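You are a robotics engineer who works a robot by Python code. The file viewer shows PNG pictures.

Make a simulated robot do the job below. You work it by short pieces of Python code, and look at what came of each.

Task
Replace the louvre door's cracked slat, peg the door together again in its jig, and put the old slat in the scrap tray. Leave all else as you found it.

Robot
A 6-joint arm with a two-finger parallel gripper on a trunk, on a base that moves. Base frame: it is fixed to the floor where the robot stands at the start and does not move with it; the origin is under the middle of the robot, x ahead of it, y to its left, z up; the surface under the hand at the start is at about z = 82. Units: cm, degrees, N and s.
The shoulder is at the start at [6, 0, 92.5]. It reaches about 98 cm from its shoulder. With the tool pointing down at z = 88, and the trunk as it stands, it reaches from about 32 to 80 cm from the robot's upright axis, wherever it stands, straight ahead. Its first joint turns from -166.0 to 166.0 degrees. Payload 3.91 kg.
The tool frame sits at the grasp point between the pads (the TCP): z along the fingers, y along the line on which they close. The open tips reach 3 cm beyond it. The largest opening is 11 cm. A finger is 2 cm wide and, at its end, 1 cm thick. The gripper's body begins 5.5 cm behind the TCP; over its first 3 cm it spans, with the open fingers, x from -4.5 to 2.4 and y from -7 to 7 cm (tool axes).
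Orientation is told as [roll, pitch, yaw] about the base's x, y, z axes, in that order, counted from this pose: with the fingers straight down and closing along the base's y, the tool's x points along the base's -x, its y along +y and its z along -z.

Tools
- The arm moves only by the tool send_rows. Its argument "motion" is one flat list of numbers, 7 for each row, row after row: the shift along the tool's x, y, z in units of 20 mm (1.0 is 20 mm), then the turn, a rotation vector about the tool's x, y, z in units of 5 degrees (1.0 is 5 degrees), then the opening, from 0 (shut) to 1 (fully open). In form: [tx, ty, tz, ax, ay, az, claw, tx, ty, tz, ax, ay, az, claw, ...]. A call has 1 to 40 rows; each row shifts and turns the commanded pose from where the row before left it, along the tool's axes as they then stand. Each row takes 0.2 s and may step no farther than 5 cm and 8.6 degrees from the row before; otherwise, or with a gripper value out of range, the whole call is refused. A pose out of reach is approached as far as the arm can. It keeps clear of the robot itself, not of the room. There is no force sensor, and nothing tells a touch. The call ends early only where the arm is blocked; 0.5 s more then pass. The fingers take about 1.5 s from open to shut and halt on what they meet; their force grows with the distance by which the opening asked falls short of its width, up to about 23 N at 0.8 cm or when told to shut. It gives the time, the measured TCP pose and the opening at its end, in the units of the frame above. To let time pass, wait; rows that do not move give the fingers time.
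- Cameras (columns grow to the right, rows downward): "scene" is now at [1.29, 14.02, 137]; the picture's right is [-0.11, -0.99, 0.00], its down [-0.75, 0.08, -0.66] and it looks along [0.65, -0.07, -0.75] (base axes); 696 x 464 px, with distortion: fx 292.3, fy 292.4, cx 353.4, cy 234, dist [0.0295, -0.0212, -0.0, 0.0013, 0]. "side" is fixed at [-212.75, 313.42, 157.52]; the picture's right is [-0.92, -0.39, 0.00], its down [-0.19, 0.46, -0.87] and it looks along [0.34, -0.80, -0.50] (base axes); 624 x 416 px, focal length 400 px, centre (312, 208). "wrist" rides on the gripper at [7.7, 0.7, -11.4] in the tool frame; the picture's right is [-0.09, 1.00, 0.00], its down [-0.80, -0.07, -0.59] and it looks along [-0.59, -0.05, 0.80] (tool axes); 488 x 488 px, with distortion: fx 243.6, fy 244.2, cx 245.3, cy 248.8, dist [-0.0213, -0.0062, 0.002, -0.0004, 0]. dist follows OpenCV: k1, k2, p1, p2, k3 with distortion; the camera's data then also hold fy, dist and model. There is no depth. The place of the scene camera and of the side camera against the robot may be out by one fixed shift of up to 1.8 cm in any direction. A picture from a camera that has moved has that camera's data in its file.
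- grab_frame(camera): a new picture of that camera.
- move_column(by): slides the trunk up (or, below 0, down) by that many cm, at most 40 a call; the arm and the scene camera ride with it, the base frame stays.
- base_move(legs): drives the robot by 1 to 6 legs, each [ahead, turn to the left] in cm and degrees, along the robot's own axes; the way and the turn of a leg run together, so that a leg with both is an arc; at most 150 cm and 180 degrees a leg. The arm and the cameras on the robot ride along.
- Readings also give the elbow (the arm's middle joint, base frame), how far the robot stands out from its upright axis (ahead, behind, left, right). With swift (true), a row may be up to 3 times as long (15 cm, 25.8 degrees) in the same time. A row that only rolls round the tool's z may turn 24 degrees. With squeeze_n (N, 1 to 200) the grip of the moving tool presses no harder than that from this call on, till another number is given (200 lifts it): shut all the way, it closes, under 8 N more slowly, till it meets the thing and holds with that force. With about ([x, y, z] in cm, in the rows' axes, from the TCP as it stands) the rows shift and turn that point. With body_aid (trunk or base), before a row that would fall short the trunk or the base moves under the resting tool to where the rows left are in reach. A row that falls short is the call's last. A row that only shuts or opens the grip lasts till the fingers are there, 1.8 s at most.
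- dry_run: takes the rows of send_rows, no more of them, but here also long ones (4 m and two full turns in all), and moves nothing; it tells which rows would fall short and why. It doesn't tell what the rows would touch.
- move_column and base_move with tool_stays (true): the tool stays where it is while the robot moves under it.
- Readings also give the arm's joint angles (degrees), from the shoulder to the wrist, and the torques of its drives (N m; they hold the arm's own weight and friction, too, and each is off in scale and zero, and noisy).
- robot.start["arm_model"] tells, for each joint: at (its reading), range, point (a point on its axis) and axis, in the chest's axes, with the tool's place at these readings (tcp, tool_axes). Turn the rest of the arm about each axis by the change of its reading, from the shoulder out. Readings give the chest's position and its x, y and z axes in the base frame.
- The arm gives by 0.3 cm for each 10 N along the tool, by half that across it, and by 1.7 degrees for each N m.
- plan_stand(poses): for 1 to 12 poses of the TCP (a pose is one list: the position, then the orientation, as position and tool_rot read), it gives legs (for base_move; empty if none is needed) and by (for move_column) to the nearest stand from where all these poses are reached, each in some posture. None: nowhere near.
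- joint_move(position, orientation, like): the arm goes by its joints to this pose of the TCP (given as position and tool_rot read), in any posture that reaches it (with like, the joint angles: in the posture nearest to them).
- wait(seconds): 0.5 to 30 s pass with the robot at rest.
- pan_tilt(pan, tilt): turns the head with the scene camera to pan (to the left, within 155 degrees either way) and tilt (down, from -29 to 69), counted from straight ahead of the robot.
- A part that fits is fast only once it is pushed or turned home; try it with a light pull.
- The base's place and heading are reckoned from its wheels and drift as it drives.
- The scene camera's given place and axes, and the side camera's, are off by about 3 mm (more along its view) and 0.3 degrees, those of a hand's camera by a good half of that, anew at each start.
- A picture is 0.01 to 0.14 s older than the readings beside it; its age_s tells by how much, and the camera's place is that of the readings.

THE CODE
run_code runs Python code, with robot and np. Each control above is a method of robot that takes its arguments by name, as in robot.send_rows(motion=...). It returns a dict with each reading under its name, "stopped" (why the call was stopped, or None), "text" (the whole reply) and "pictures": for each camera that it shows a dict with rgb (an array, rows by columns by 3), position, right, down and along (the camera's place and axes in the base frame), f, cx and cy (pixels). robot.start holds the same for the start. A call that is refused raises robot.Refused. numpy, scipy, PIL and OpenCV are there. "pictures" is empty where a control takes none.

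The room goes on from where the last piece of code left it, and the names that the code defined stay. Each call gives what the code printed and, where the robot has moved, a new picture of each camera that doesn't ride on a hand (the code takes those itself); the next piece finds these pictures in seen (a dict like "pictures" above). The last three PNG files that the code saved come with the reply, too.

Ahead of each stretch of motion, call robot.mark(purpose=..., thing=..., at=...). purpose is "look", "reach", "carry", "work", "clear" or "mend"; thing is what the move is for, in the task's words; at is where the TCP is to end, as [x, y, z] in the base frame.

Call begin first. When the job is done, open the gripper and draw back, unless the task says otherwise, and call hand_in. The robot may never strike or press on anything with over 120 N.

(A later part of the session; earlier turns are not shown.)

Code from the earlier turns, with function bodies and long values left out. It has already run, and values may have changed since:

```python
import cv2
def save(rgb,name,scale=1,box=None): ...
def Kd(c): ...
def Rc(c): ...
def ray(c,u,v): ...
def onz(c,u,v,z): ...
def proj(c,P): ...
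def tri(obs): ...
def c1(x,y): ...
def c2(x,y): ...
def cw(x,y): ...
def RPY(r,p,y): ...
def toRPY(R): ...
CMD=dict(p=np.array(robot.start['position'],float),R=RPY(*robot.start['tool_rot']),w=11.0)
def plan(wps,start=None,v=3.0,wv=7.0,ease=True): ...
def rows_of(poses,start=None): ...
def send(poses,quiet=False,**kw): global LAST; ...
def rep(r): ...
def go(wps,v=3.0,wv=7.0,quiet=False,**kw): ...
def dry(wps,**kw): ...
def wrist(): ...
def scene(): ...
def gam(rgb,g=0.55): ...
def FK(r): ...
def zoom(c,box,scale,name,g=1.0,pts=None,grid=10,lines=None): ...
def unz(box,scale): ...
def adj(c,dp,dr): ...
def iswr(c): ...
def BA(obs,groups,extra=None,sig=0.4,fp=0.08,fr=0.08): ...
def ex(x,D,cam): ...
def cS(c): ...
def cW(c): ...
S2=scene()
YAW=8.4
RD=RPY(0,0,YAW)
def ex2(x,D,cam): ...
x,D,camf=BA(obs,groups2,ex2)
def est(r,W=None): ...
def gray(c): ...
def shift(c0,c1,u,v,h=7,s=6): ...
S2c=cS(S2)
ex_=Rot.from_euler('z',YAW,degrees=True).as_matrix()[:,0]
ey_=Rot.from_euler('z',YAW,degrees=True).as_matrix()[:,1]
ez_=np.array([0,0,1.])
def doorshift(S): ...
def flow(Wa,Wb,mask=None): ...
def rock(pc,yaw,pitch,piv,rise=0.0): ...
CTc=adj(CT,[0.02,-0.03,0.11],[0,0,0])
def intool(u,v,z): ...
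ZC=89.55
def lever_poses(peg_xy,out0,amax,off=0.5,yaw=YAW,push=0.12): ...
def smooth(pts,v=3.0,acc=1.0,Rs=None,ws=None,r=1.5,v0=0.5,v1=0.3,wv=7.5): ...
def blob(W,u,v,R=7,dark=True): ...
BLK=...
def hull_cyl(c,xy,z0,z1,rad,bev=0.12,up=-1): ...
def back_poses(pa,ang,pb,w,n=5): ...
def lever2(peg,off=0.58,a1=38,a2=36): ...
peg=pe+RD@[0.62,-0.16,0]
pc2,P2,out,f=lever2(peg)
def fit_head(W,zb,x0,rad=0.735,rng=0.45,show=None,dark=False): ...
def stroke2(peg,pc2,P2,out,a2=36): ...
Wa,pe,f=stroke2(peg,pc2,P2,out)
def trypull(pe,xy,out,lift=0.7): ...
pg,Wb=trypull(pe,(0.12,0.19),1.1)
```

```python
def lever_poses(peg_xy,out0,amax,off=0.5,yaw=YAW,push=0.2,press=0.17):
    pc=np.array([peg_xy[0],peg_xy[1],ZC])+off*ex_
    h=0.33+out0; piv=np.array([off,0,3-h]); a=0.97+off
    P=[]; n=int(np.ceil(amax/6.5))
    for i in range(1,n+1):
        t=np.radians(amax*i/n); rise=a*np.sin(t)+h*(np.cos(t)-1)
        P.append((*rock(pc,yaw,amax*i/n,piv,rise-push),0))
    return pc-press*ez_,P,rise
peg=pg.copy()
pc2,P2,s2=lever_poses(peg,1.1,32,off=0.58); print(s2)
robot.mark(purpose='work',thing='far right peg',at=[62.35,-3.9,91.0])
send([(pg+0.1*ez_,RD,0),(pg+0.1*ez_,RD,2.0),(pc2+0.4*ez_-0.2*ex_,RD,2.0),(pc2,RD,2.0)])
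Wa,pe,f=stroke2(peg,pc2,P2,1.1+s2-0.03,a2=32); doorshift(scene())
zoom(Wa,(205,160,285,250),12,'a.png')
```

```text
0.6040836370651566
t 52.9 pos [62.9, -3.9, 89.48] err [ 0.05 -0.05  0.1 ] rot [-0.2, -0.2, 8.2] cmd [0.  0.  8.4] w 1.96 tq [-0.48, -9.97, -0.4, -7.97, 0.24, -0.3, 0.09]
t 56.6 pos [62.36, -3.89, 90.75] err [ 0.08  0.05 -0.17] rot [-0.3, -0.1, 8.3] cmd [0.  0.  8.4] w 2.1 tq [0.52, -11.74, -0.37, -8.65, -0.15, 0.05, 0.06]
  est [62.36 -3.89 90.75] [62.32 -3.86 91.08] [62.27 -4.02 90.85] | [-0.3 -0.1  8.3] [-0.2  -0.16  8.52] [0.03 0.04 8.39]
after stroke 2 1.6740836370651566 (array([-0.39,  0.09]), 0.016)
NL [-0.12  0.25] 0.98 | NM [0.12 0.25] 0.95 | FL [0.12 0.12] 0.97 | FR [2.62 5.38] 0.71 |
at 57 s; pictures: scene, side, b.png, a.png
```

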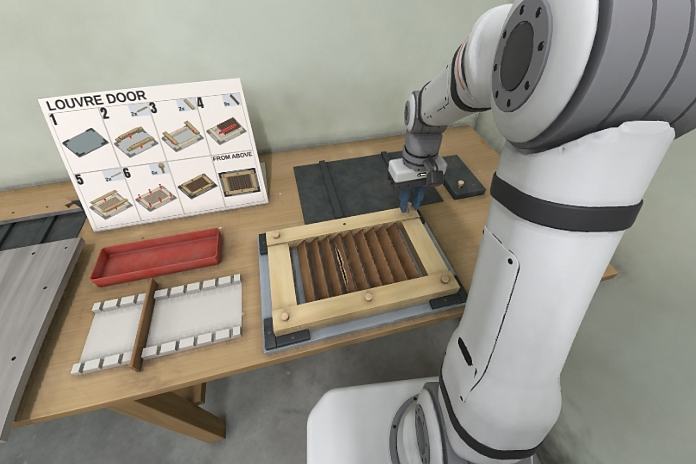

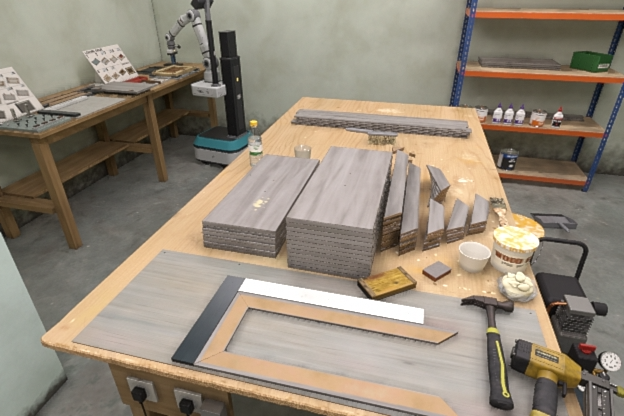

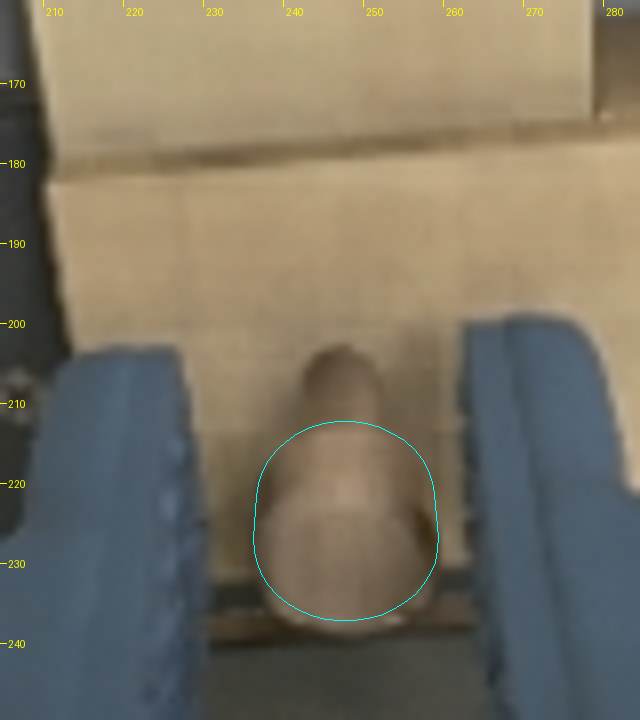

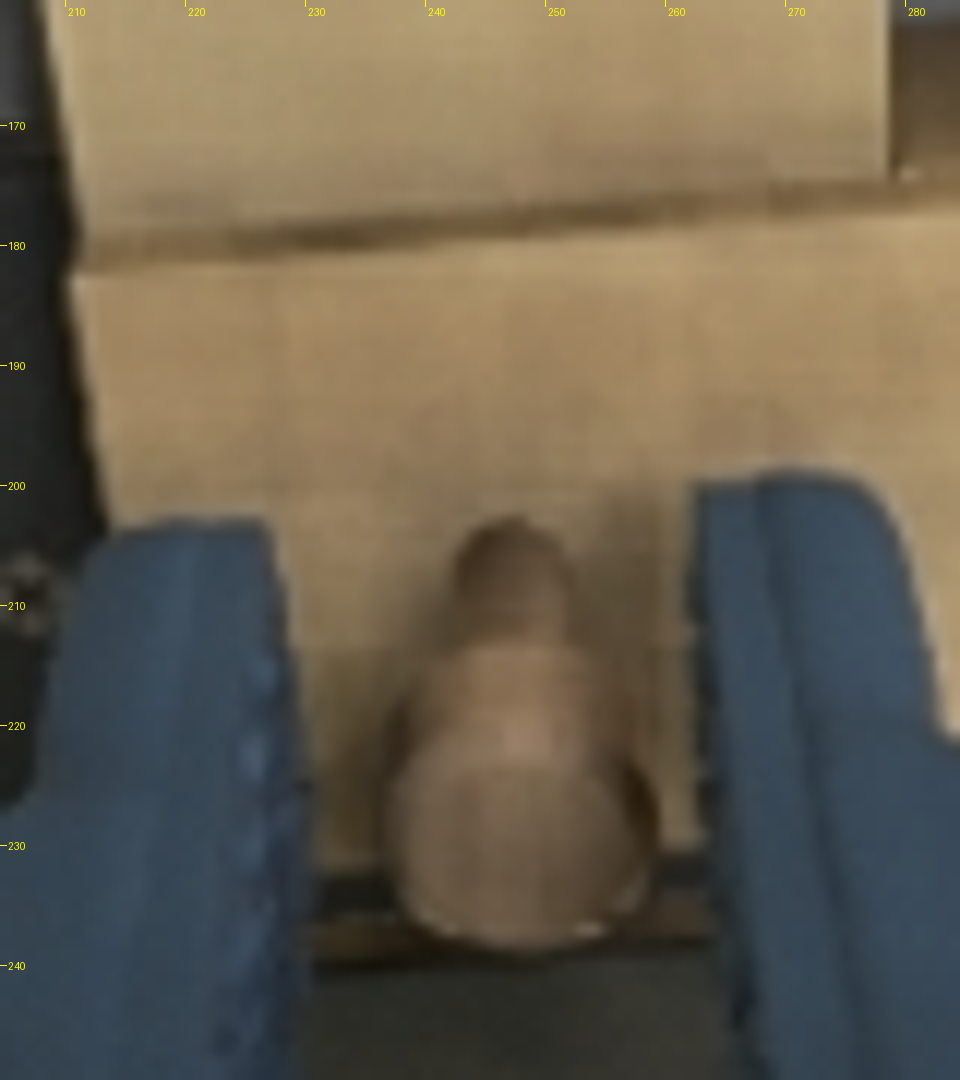

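```python
S=scene()
print(intool(247.3,207.5,pe[2]-86.5))
hole=pe+RD@intool(247.3,207.5,pe[2]-86.5); print(hole)
pts=[]
for o in (1.5,1.75,2.0):
    top=intool(247.8,228.8,pe[2]-87.3-o); print(o,top); pts.append(pe+RD@top)
uv=proj(cS(S),pts+[hole]); print(uv)
zoom(S,(385,185,430,225),20,'a.png',pts=uv,g=.8,grid=5)
zoom(S2,(385,185,430,225),20,'b.png',pts=proj(S2c,D['FR']),g=.8,grid=5)
```

```text
[-0.17  0.09  4.4 ]
[62.47 -3.81 86.5 ]
1.5 [-0.51  0.08  2.1 ]
1.75 [-0.36  0.09  1.85]
2.0 [-0.2  0.1  1.6]
[[407.61 204.33]
 [407.96 204.  ]
 [408.31 203.67]
 [406.75 212.19]]
at 57 s; pictures: a.png, b.png
```

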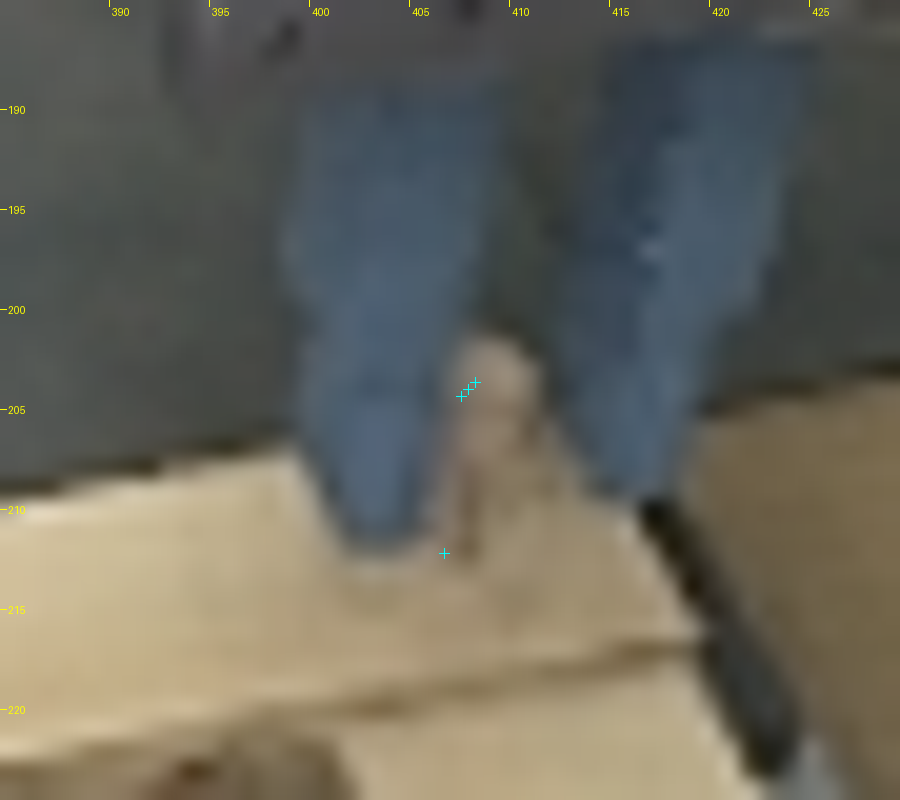

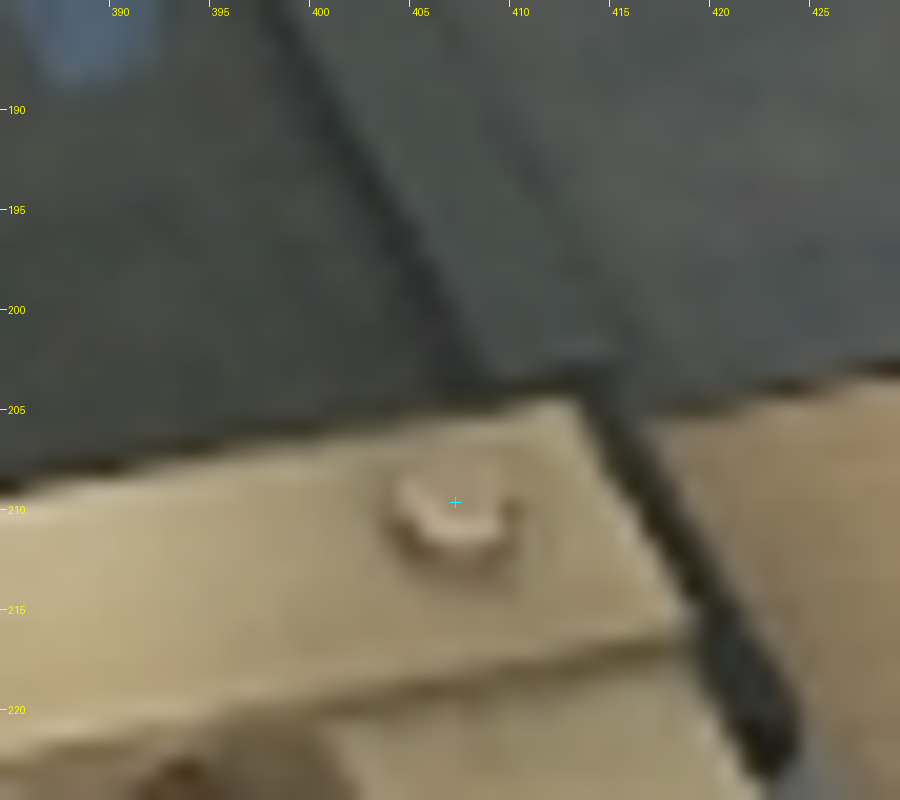

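```python
robot.mark(purpose='carry',thing='far right peg',at=[73.4,-25.5,88.3])
pg,Wb=trypull(pe,(-0.2,0.09),1.95,lift=0.8)
```

```text
t 58.3 pos [62.47, -3.74, 91.97] err [-0.03  0.07 -0.08] rot [-0.1, -0.3, 8.3] cmd [0.  0.  8.4] w 1.37 tq [-0.07, -11.14, -0.41, -9.0, -0.01, -0.01, 0.1]
  est [62.47 -3.74 91.97] [62.48 -3.75 92.1 ] [62.56 -3.82 91.88] | [-0.1 -0.3  8.3] [-0.04 -0.2   8.4 ] [ 0.01 -0.17  8.33]
NL [-0.25  0.38] 0.97 | NM [0.12 0.38] 0.93 | FL [0.12 0.38] 0.97 | FR [-6.   1.5] 0.75 |
at 58 s; pictures: scene, side, a.png
```

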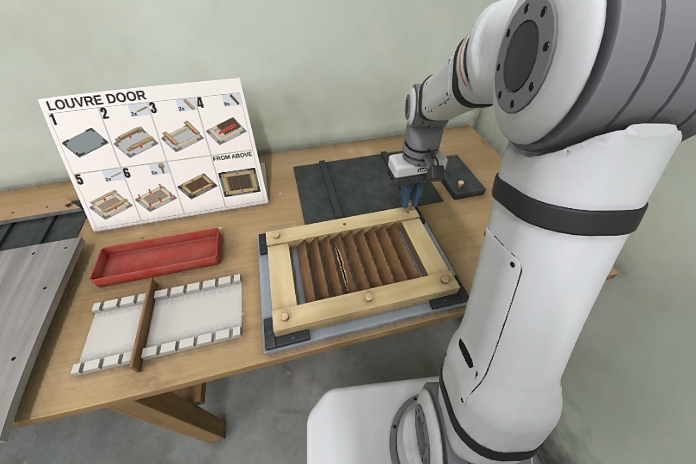

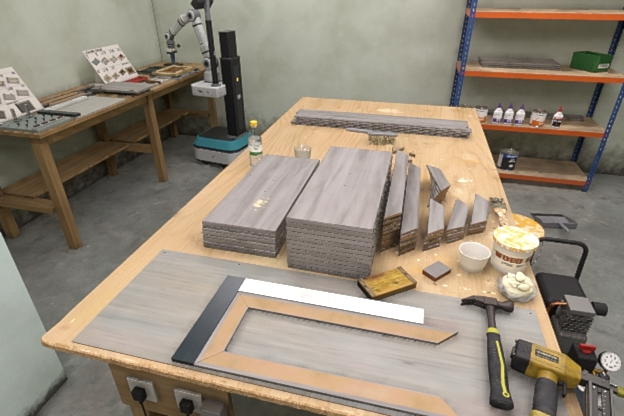

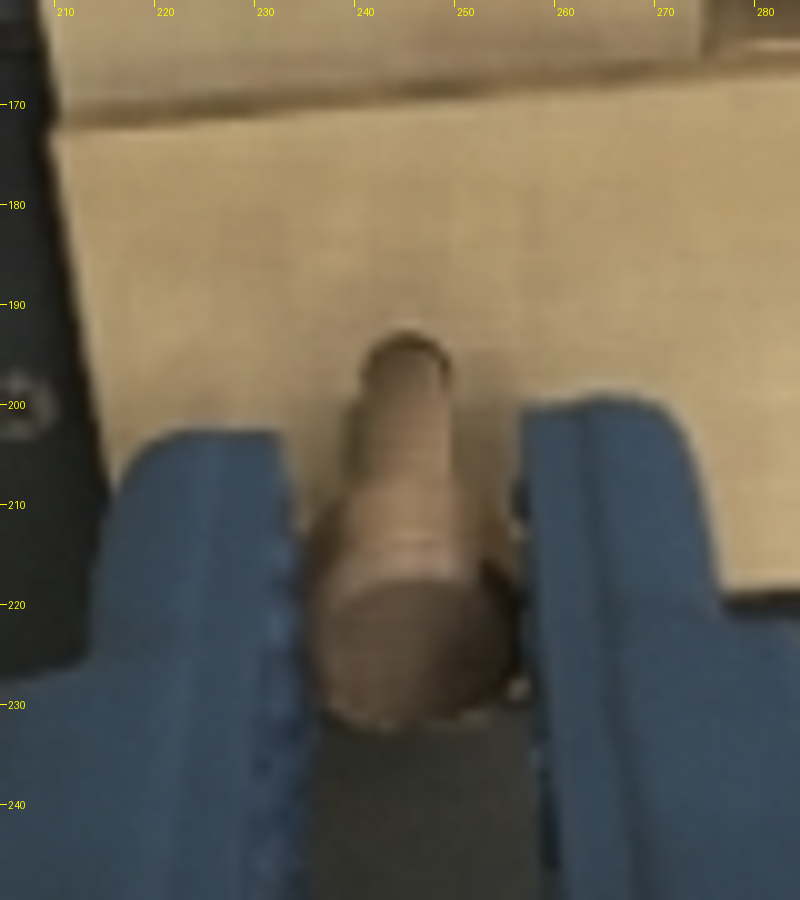

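```python
print(intool(245.3,197.0,91.98-86.5))
ZB=84.25
def to_block(hk,tipx,via=None,zup=94.3,zh=91.0):
    t=np.array([*BLK[hk],0])-RD@[tipx,0,0]
    pts=[np.array([*CMD['p'][:2],zup])]+(via or [])+[t+93.6*ez_,t+zh*ez_]
    r=send(smooth(pts,v=4,r=1.6,v0=0.5))
    W=wrist(); pe,_=est(r,W)
    uv=proj(CTc,[tipx,0,pe[2]-ZB])[0]
    b=blob(W,*uv); hx=intool(b[0],b[1],pe[2]-ZB)
    print('hole px',b,'tool',hx,'base',pe+RD@hx)
    zoom(W,(215,170,275,240),14,'a.png',g=.7,pts=[b[:2]],grid=5)
    return W,pe,hx
W,pe,hx=to_block('h2',0.1)
```

```text
[ 0.15 -0.03  5.48]
t 60.9 pos [73.47, -25.32, 90.76] err [ 0.    0.17 -0.24] rot [-0.2, -0.2, 8.3] cmd [0.  0.  8.4] w 1.37 tq [0.61, -17.81, -0.22, -9.27, 0.03, -0.1, -0.01]
  est [ 73.47 -25.32  90.76] [ 73.5  -25.44  91.  ] [ 73.39 -25.66  90.75] | [-0.2 -0.2  8.3] [-0.03 -0.22  8.36] [ 0.03 -0.15  8.31]
hole px [244.77 189.51   4.38] tool [ 0.27 -0.06  6.59] base [ 73.19 -25.57  84.25]
at 61 s; pictures: scene, side, a.png
```

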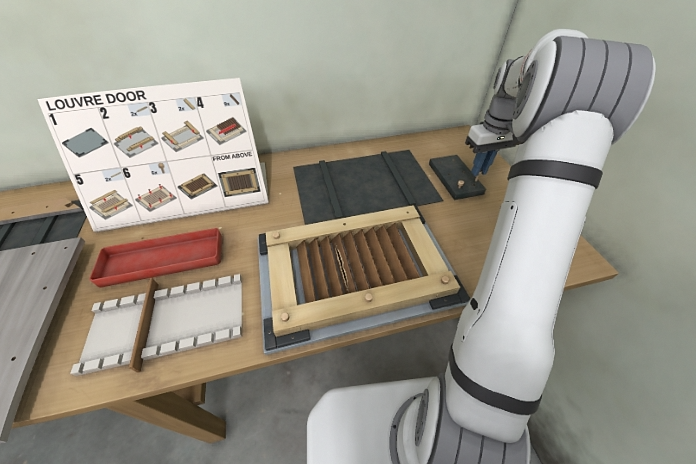

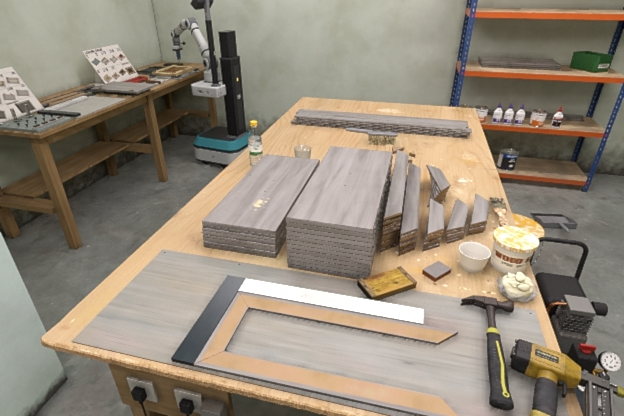

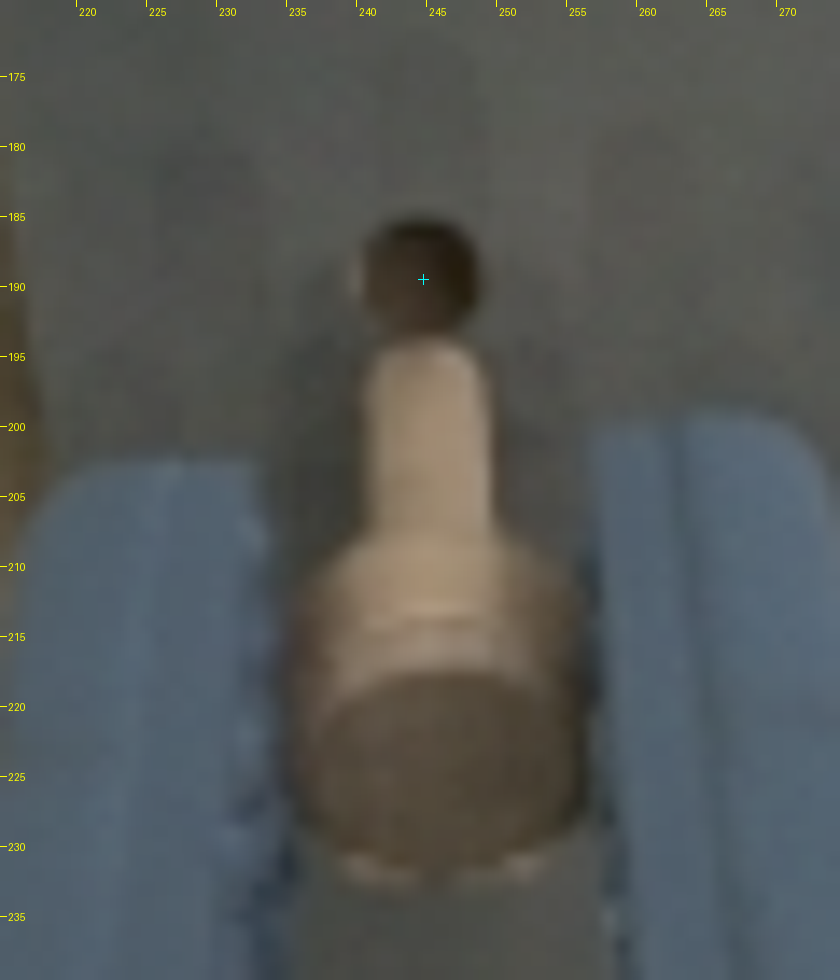

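```python
def into_block(pe,d,tipz=5.5):
    q=CMD['p']+RD@[d[0],d[1],0]; gap=pe[2]-tipz-ZB
    r=go([(q-0.45*gap*ez_,RD,0,0.6),(q-(gap-0.15)*ez_,RD,0,0.6),(q-(gap+0.7)*ez_,RD,0,0.43)])
    W=wrist(); p2,_=est(r,W); zoom(W,(215,170,275,240),8,'b.png',g=.7,grid=5)
    if p2[2]-(pe[2]-gap-0.7)>0.3: print('NOT IN'); return False
    go([(q-(gap+1.6)*ez_,RD,0,0.45)]); return True
def leave_block(name):
    robot.mark(purpose='clear',thing=name,at=[float(v) for v in CMD['p']+4.5*ez_])
    send([(CMD['p'],RD,2.3)],quiet=True)
def to_peg(name,xy,off=0.58,via=None):
    tgt=np.array([xy[0],xy[1],0])+off*ex_
    robot.mark(purpose='reach',thing=name,at=[tgt[0],tgt[1],89.5])
    r=send(smooth([np.array([*CMD['p'][:2],92.6])]+(via or [])+[tgt+93.5*ez_,tgt+91.2*ez_],v=4.2,r=2.5))
    W=wrist(); pe,_=est(r,W)
    f=fit_head(W,pe[2]-86.5,[off,0],show='a.png'); print(f,'base',pe+RD@[*f[0],0])
    return W,pe,f
ok=into_block(pe,(0.13,0))
if ok:
    leave_block('far right peg')
    W,pe,f=to_peg('far left peg',D['FL'])
```

```text
t 62.0 pos [73.32, -25.42, 89.65] err [-0.02  0.08  0.44] rot [0.0, -0.4, 8.4] cmd [0.  0.  8.4] w 1.37 tq [0.0, -12.95, -0.28, -5.53, -0.16, 0.0, 0.09]
  est [ 73.32 -25.42  89.65] [ 73.38 -25.47  89.47] [ 73.3  -25.45  89.58] | [ 0.  -0.4  8.4] [-0.14 -0.39  8.46] [-0.03 -0.24  8.37]
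NOT IN
at 62 s; pictures: scene, side, b.png
```

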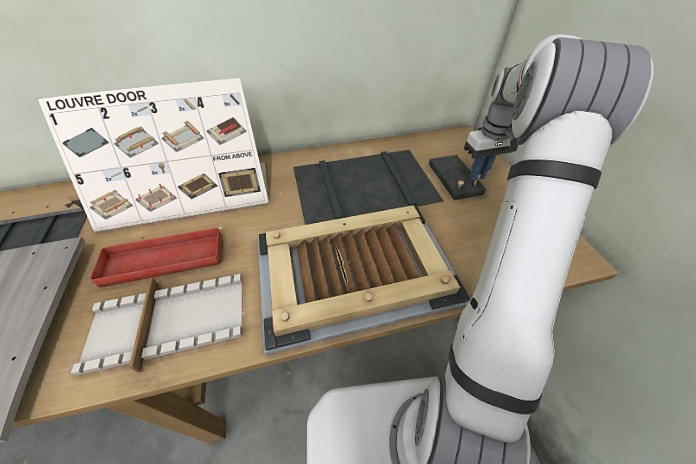

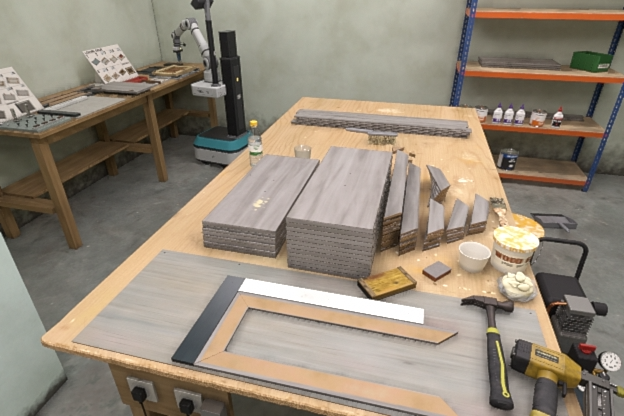

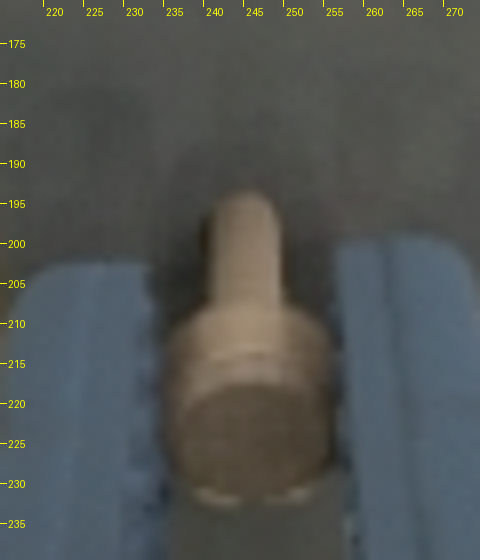

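```python
Wn=wrist()
zoom(Wn,(228,180,263,215),28,'a.png',g=.5,grid=5)
save(gam(np.vstack([W['rgb'][130:270,170:360],Wn['rgb'][130:270,170:360]]),.6),'b.png',5)
```

```text
at 62 s; pictures: a.png, b.png
```

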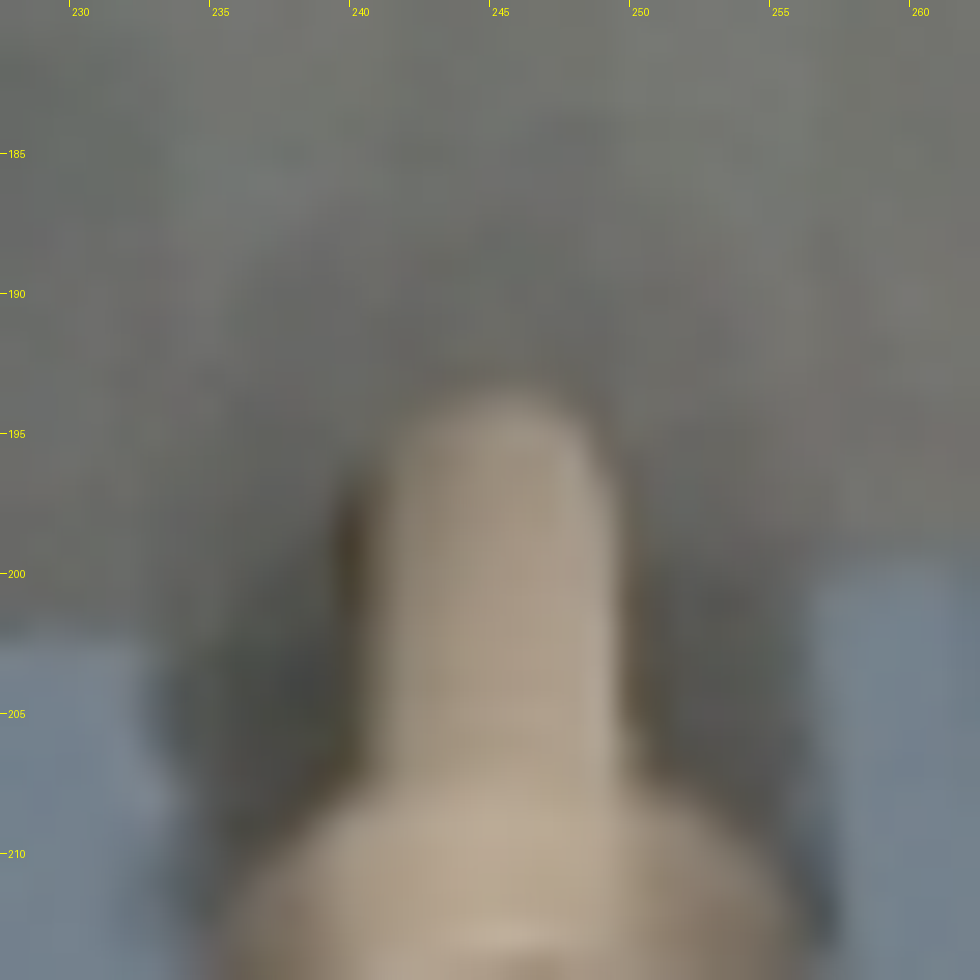

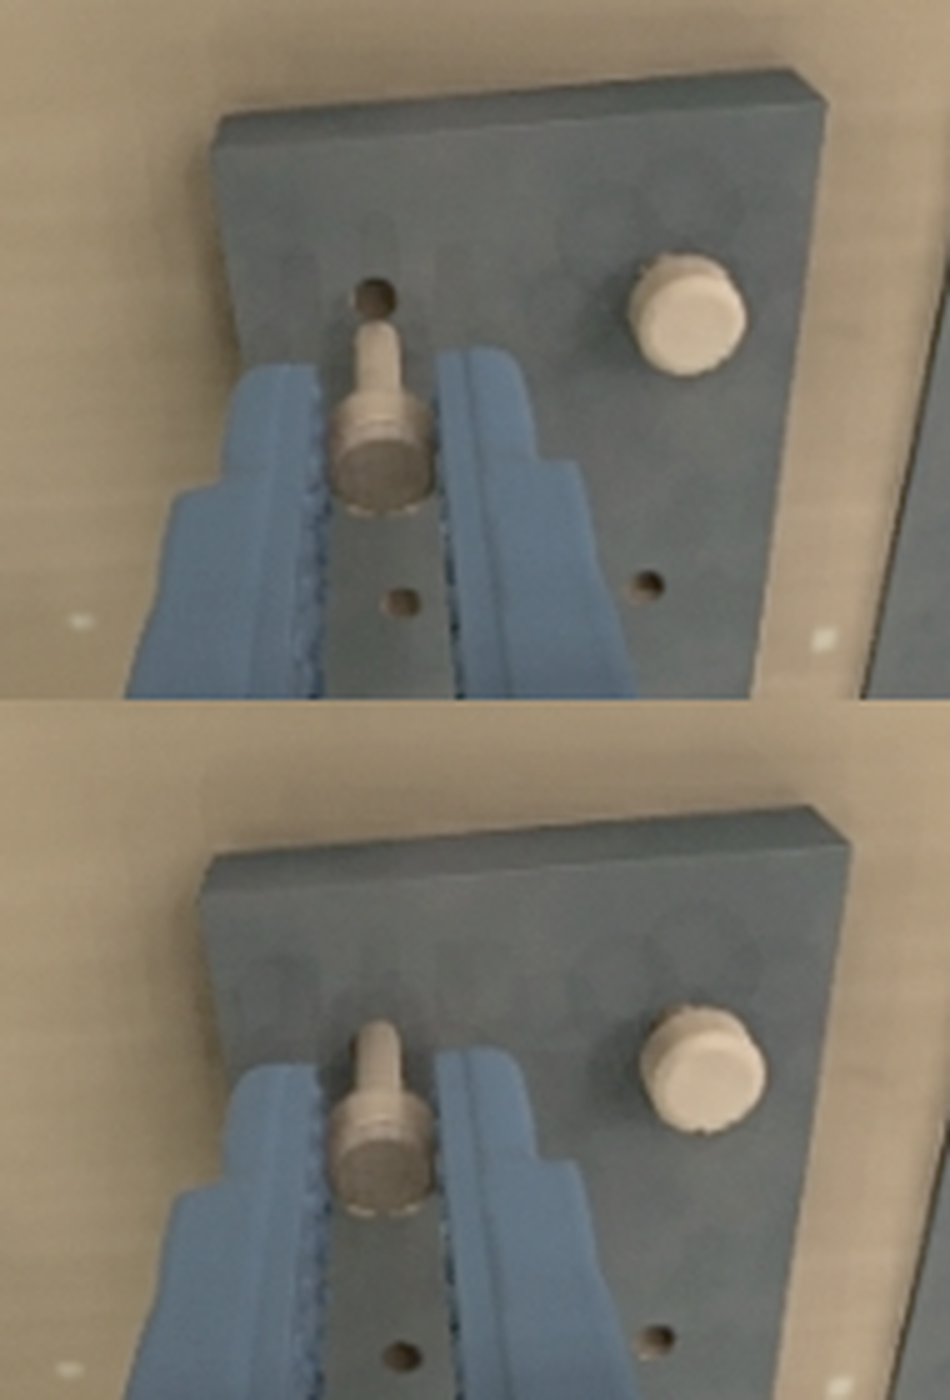

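```python
robot.mark(purpose='mend',thing='far right peg',at=[73.45,-25.5,88.1])
q0=CMD['p'].copy(); q=q0+RD@[-0.13,-0.10,0]
r=send([(q0+0.5*ez_,RD,0),(q+0.55*ez_,RD,0),(q+0.3*ez_,RD,0),(q-0.1*ez_,RD,0)])
Wn=wrist(); p2,_=est(r,Wn); zoom(Wn,(228,180,263,215),20,'a.png',g=.5,grid=5)
```

```text
t 63.2 pos [73.59, -25.48, 89.05] err [ 0.11  0.1  -0.06] rot [-0.1, -0.2, 8.4] cmd [0.  0.  8.4] w 1.37 tq [0.19, -17.87, -0.24, -9.24, -0.04, -0.06, 0.05]
  est [ 73.59 -25.48  89.05] [ 73.5  -25.31  89.04] [ 73.6  -25.51  89.01] | [-0.1 -0.2  8.4] [-0.03 -0.22  8.46] [ 0.11 -0.15  8.4 ]
at 63 s; pictures: scene, side, a.png
```

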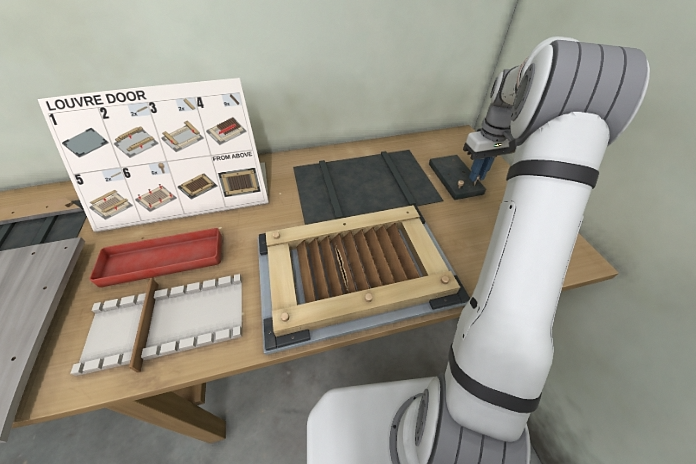

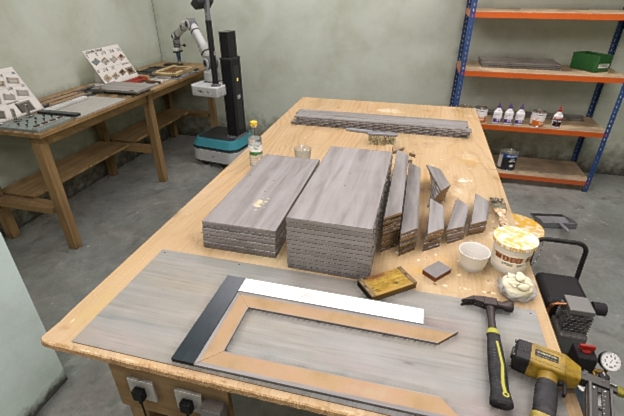

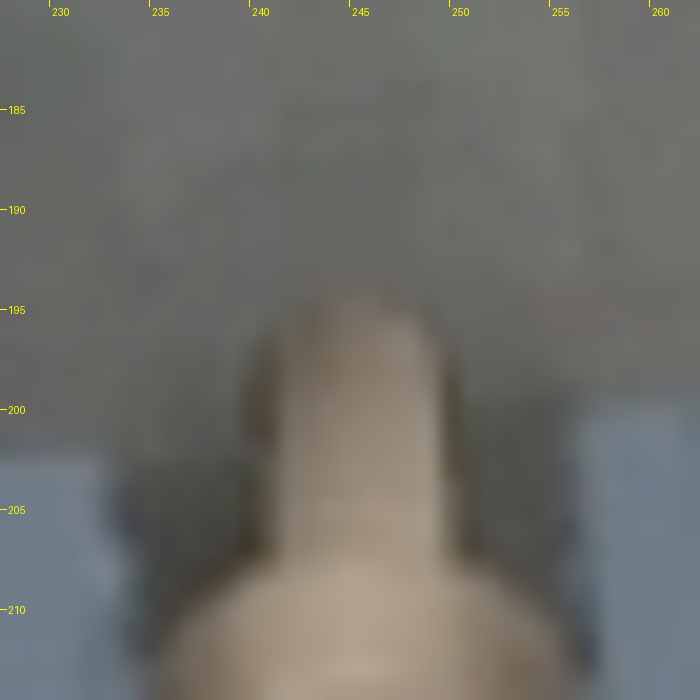

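```python
robot.mark(purpose='carry',thing='far right peg',at=[73.45,-25.5,88.0])
go([(CMD['p']-1.0*ez_,RD,0,0.5)])
leave_block('far right peg')
W,pe,f=to_peg('far left peg',D['FL'])
```

```text
t 64.0 pos [73.57, -25.57, 88.11] err [ 0.09  0.01 -0.  ] rot [-0.2, -0.2, 8.4] cmd [0.  0.  8.4] w 1.37 tq [0.14, -17.02, -0.18, -9.33, 0.05, -0.25, 0.07]
t 68.8 pos [58.81, 27.46, 90.82] err [ 0.18  0.04 -0.38] rot [-0.2, -0.2, 8.3] cmd [0.  0.  8.4] w 2.28 tq [0.59, -12.99, -0.21, -8.54, 0.1, -0.11, -0.01]
  est [58.81 27.46 90.82] [58.69 27.52 90.79] [58.81 27.33 90.68] | [-0.2 -0.2  8.3] [-0.1  -0.17  8.41] [ 0.07 -0.01  8.39]
(array([ 0.98, -0.09]), 0.017) base [57.81 27.21 90.76]
at 69 s; pictures: scene, side, a.png
```

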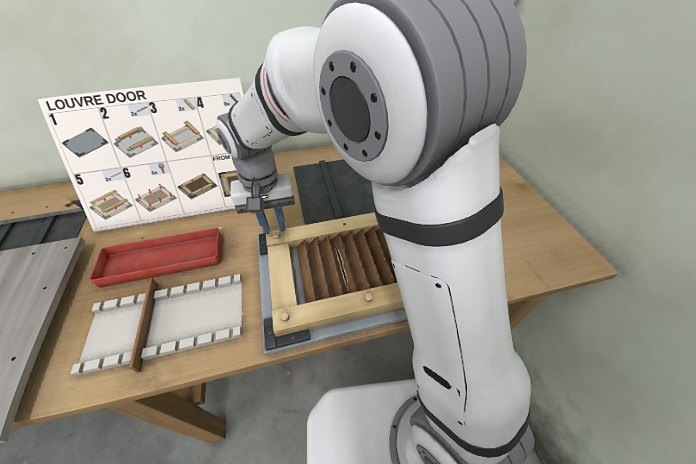

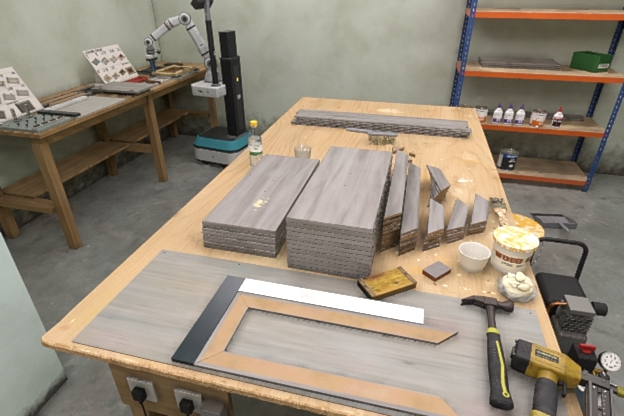

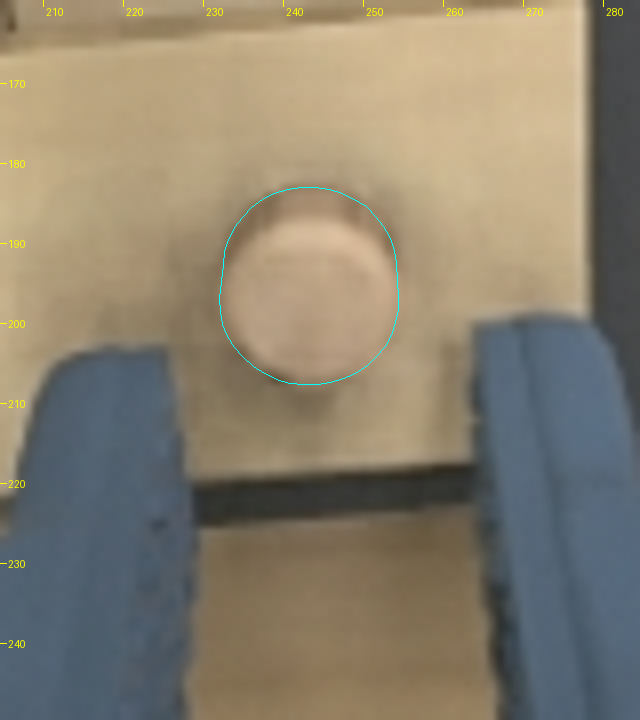

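```python
def back_poses(pa,ang,pb,w,n=5):
    out=[]
    for i in range(1,n+1):
        t=i/n; a=ang*(1-t); q=pa+(pb-pa)*t
        need=ZC-3+3*np.cos(np.radians(a))+0.97*np.sin(np.radians(a))+0.16
        if i<n: q[2]=max(q[2],need)
        out.append((q,RPY(0,a,YAW),w))
    return out
def lever_all(peg,off=0.57,a1=39,a2=38):
    pc1,P1,s1=lever_poses(peg,0.0,a1,off=off)
    pc2,P2,s2=lever_poses(peg,s1-0.03,a2,off=off)
    out=s1+s2-0.05
    up=np.array([peg[0],peg[1],ZC+out-0.3])
    poses=plan([(pc1+0.45*ez_,RD,2.1,0.7),(pc1,RD,2.1)])+[(pc1,RD,0)]+P1
    poses+=[(P1[-1][0],P1[-1][1],2.1)]+back_poses(P1[-1][0],a1,pc2+0.15*ez_,2.1)+[(pc2,RD,2.1)]
    r=send(poses); Wa=wrist(); pe,_=est(r,Wa)
    f=fit_head(Wa,3-s1+0.03,[off,0],show='b.png'); print('after stroke 1',s1,f)
    if abs(f[0][0]-off)>0.3 or abs(f[0][1])>0.3: print('CHECK'); return Wa,pe,None
    poses=[(pc2,RD,0)]+P2+[(P2[-1][0],P2[-1][1],2.1)]+back_poses(P2[-1][0],a2,up,2.1)
    r=send(poses); Wa=wrist(); pe,_=est(r,Wa)
    f=fit_head(Wa,pe[2]-86.5-out,[0,0]); print('after stroke 2',out,f)
    zoom(Wa,(215,175,275,245),14,'a.png',g=.8,grid=5)
    return Wa,pe,f
CMD['p']=CMD['p']+[0.07,0,-0.1]
peg=np.array([57.85,27.23,0])
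robot.mark(purpose='work',thing='far left peg',at=[peg[0],peg[1],90.9])
Wa,pe,f=lever_all(peg); doorshift(scene())
```

```text
t 73.3 pos [58.54, 27.49, 89.44] err [0.13 0.18 0.06] rot [-0.2, -0.3, 8.4] cmd [0.  0.  8.4] w 2.05 tq [0.03, -12.66, -0.11, -9.16, 0.06, -0.01, 0.06]
  est [58.54 27.49 89.44] [58.32 27.48 89.54] [58.48 27.33 89.45] | [-0.2 -0.3  8.4] [-0.01 -0.35  8.52] [-0.02 -0.16  8.38]
after stroke 1 0.89561156949755 (array([ 0.55, -0.06]), 0.014)
t 77.0 pos [57.9, 27.33, 90.85] err [0.05 0.1  0.06] rot [0.0, 0.0, 8.6] cmd [0.  0.  8.4] w 2.1 tq [0.16, -12.77, -0.17, -9.08, -0.01, 0.03, 0.03]
  est [57.9  27.33 90.85] [57.7  27.44 90.81] [57.85 27.31 90.78] | [0.  0.  8.6] [ 0.   -0.01  8.7 ] [0.11 0.09 8.64]
after stroke 2 1.5402734459021936 (array([ 0.12, -0.24]), 0.019)
NL [-0.12  0.25] 0.97 | NM [0.12 0.25] 0.93 | FL [3.12 6.  ] 0.45 | FR [ 0.5  -4.88] 0.73 |
at 77 s; pictures: scene, side, b.png, a.png
```

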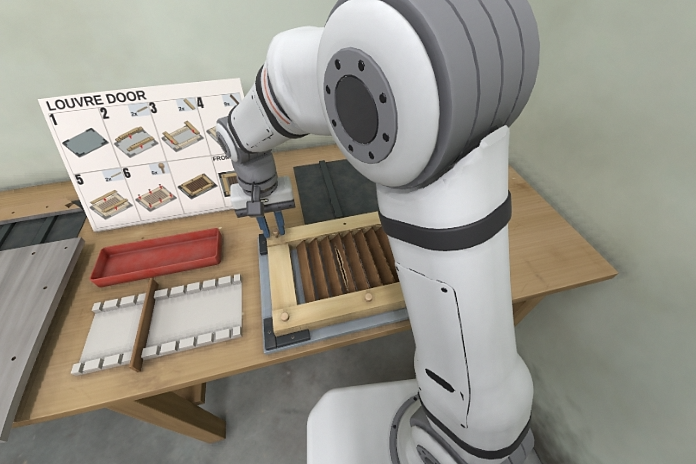

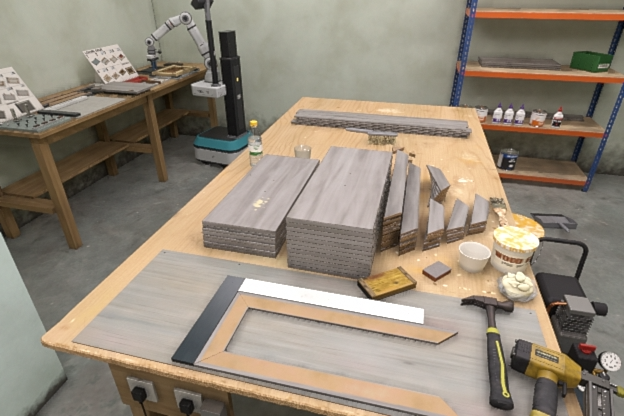

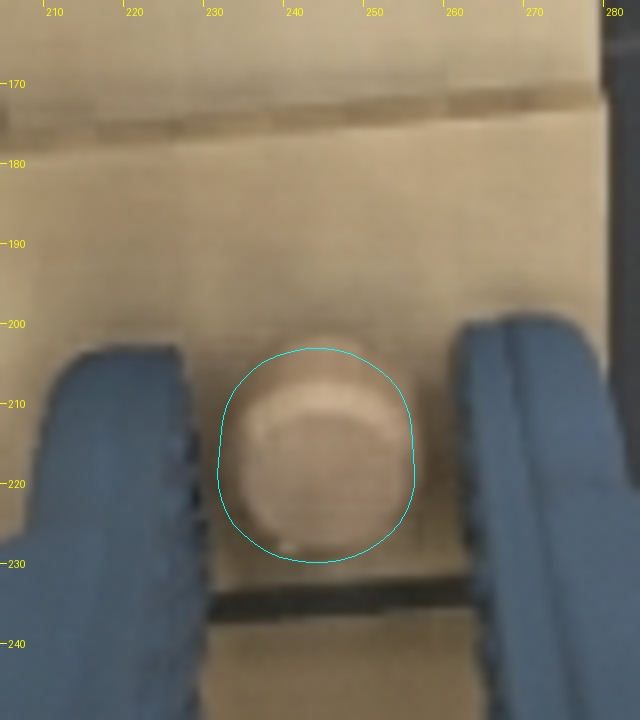

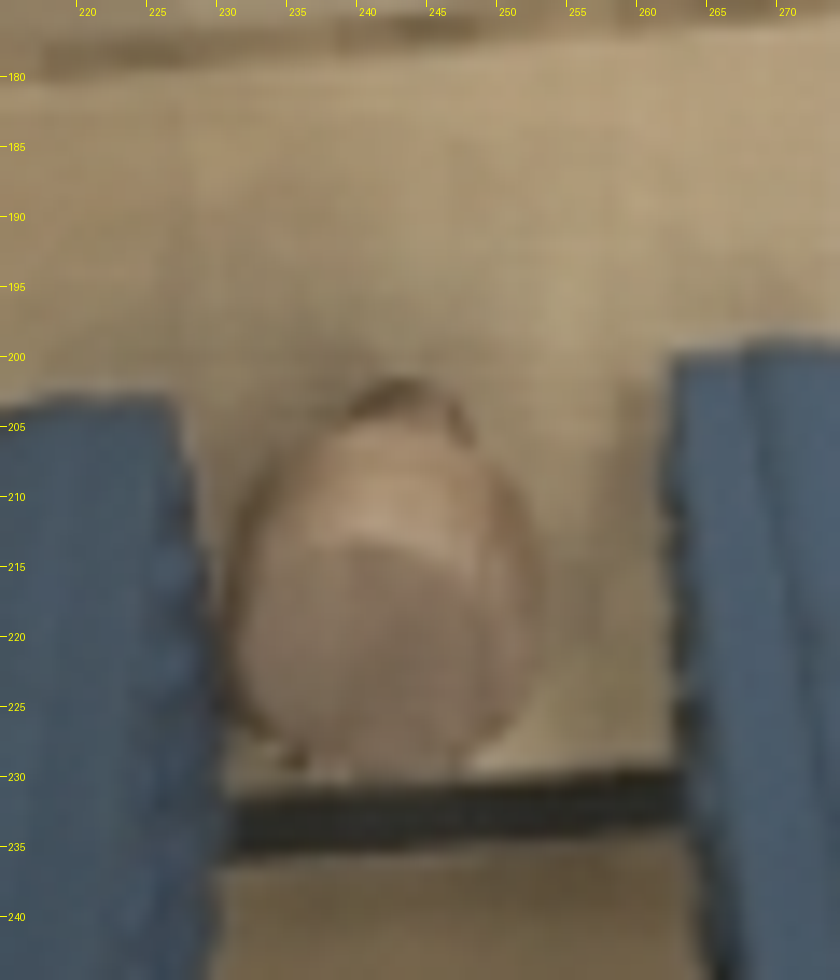

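```python
def trypull(pe,xy,out,lift=0.7):
    pg=CMD['p']+RD@[xy[0],xy[1],0]; pg[2]=ZC+out-0.25
    r=send([(pg,RD,1.9),(pg,RD,0),(pg+lift/2*ez_,RD,0),(pg+lift*ez_,RD,0)])
    W=wrist(); p2,_=est(r,W)
    zoom(W,(215,175,275,245),14,'a.png',g=.8,grid=5)
    return pg,W,p2
print(intool(243.3,206.2,pe[2]-86.5))
robot.mark(purpose='work',thing='far left peg',at=[57.85,27.15,91.3])
pg,Wb,p2=trypull(pe,(0.03,-0.17),1.3); doorshift(scene())
```

```text
[-0.   -0.18  4.31]
t 78.6 pos [57.94, 27.13, 91.17] err [ 0.09  0.07 -0.13] rot [0.0, 0.0, 8.6] cmd [0.  0.  8.4] w 1.39 tq [-0.12, -13.56, -0.27, -10.04, -0.11, 0.16, 0.09]
  est [57.94 27.13 91.17] [57.73 27.14 91.15] [58.   27.09 91.17] | [0.  0.  8.6] [ 0.   -0.01  8.7 ] [0.05 0.16 8.67]
NL [-0.12  0.5 ] 0.96 | NM [0.12 0.5 ] 0.9 | FL [2.88 6.  ] 0.57 | FR [ 5.25 -4.88] 0.72 |
at 79 s; pictures: scene, side, a.png
```

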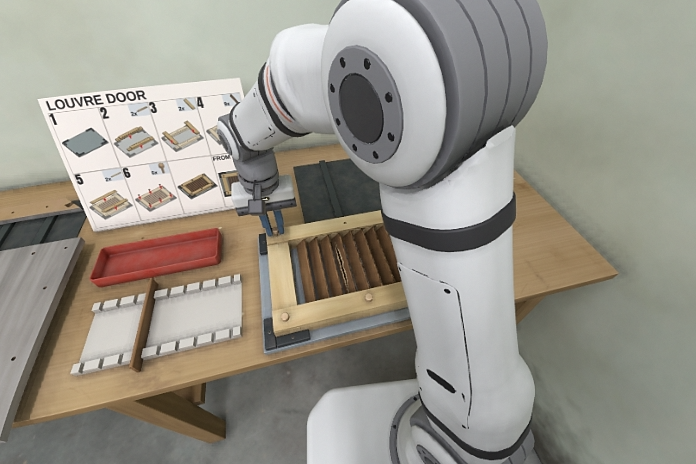

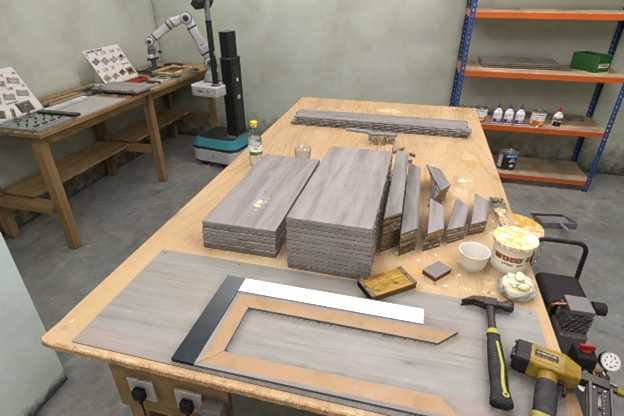

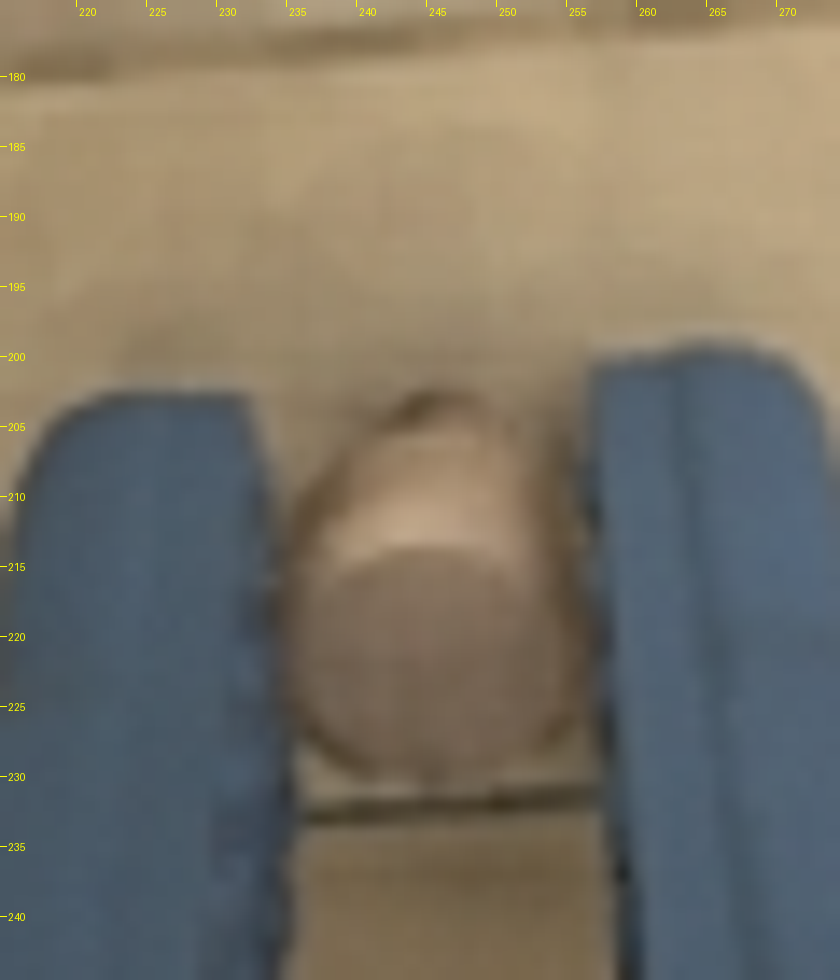

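```python
save(np.vstack([Wa['rgb'][100:290],Wb['rgb'][100:290]]),'c.png',3)
robot.mark(purpose='work',thing='far left peg',at=[57.85,27.1,91.15])
c0=pg+0.5*ez_
poses=[(c0-0.12*ey_,RD,0),(c0+0.12*ex_,RPY(0,2,YAW),0),(c0+0.12*ey_,RD,0),(c0-0.12*ex_,RPY(0,-2,YAW),0),(c0-0.05*ey_,RD,0),(c0+0.15*ez_-0.05*ey_,RD,0)]
# keep the head on its axis while the hand leans
poses=[(q+RD@[0,0,2.4]-R@[0,0,2.4],R,w) for q,R,w in poses]
r=send(poses); Wc=wrist(); est(r,Wc)
zoom(Wc,(215,175,275,245),14,'a.png',g=.8,grid=5)
```

```text
t 80.0 pos [57.97, 27.24, 91.05] err [ 0.12  0.23 -0.2 ] rot [0.0, 0.0, 8.5] cmd [0.  0.  8.4] w 1.37 tq [0.66, -13.69, -0.34, -8.88, -0.52, 0.16, 0.06]
  est [57.97 27.24 91.05] [57.76 27.27 91.18] [57.93 27.11 91.1 ] | [0.  0.  8.5] [ 0.   -0.01  8.6 ] [0.09 0.1  8.47]
at 80 s; pictures: scene, side, c.png, a.png
```

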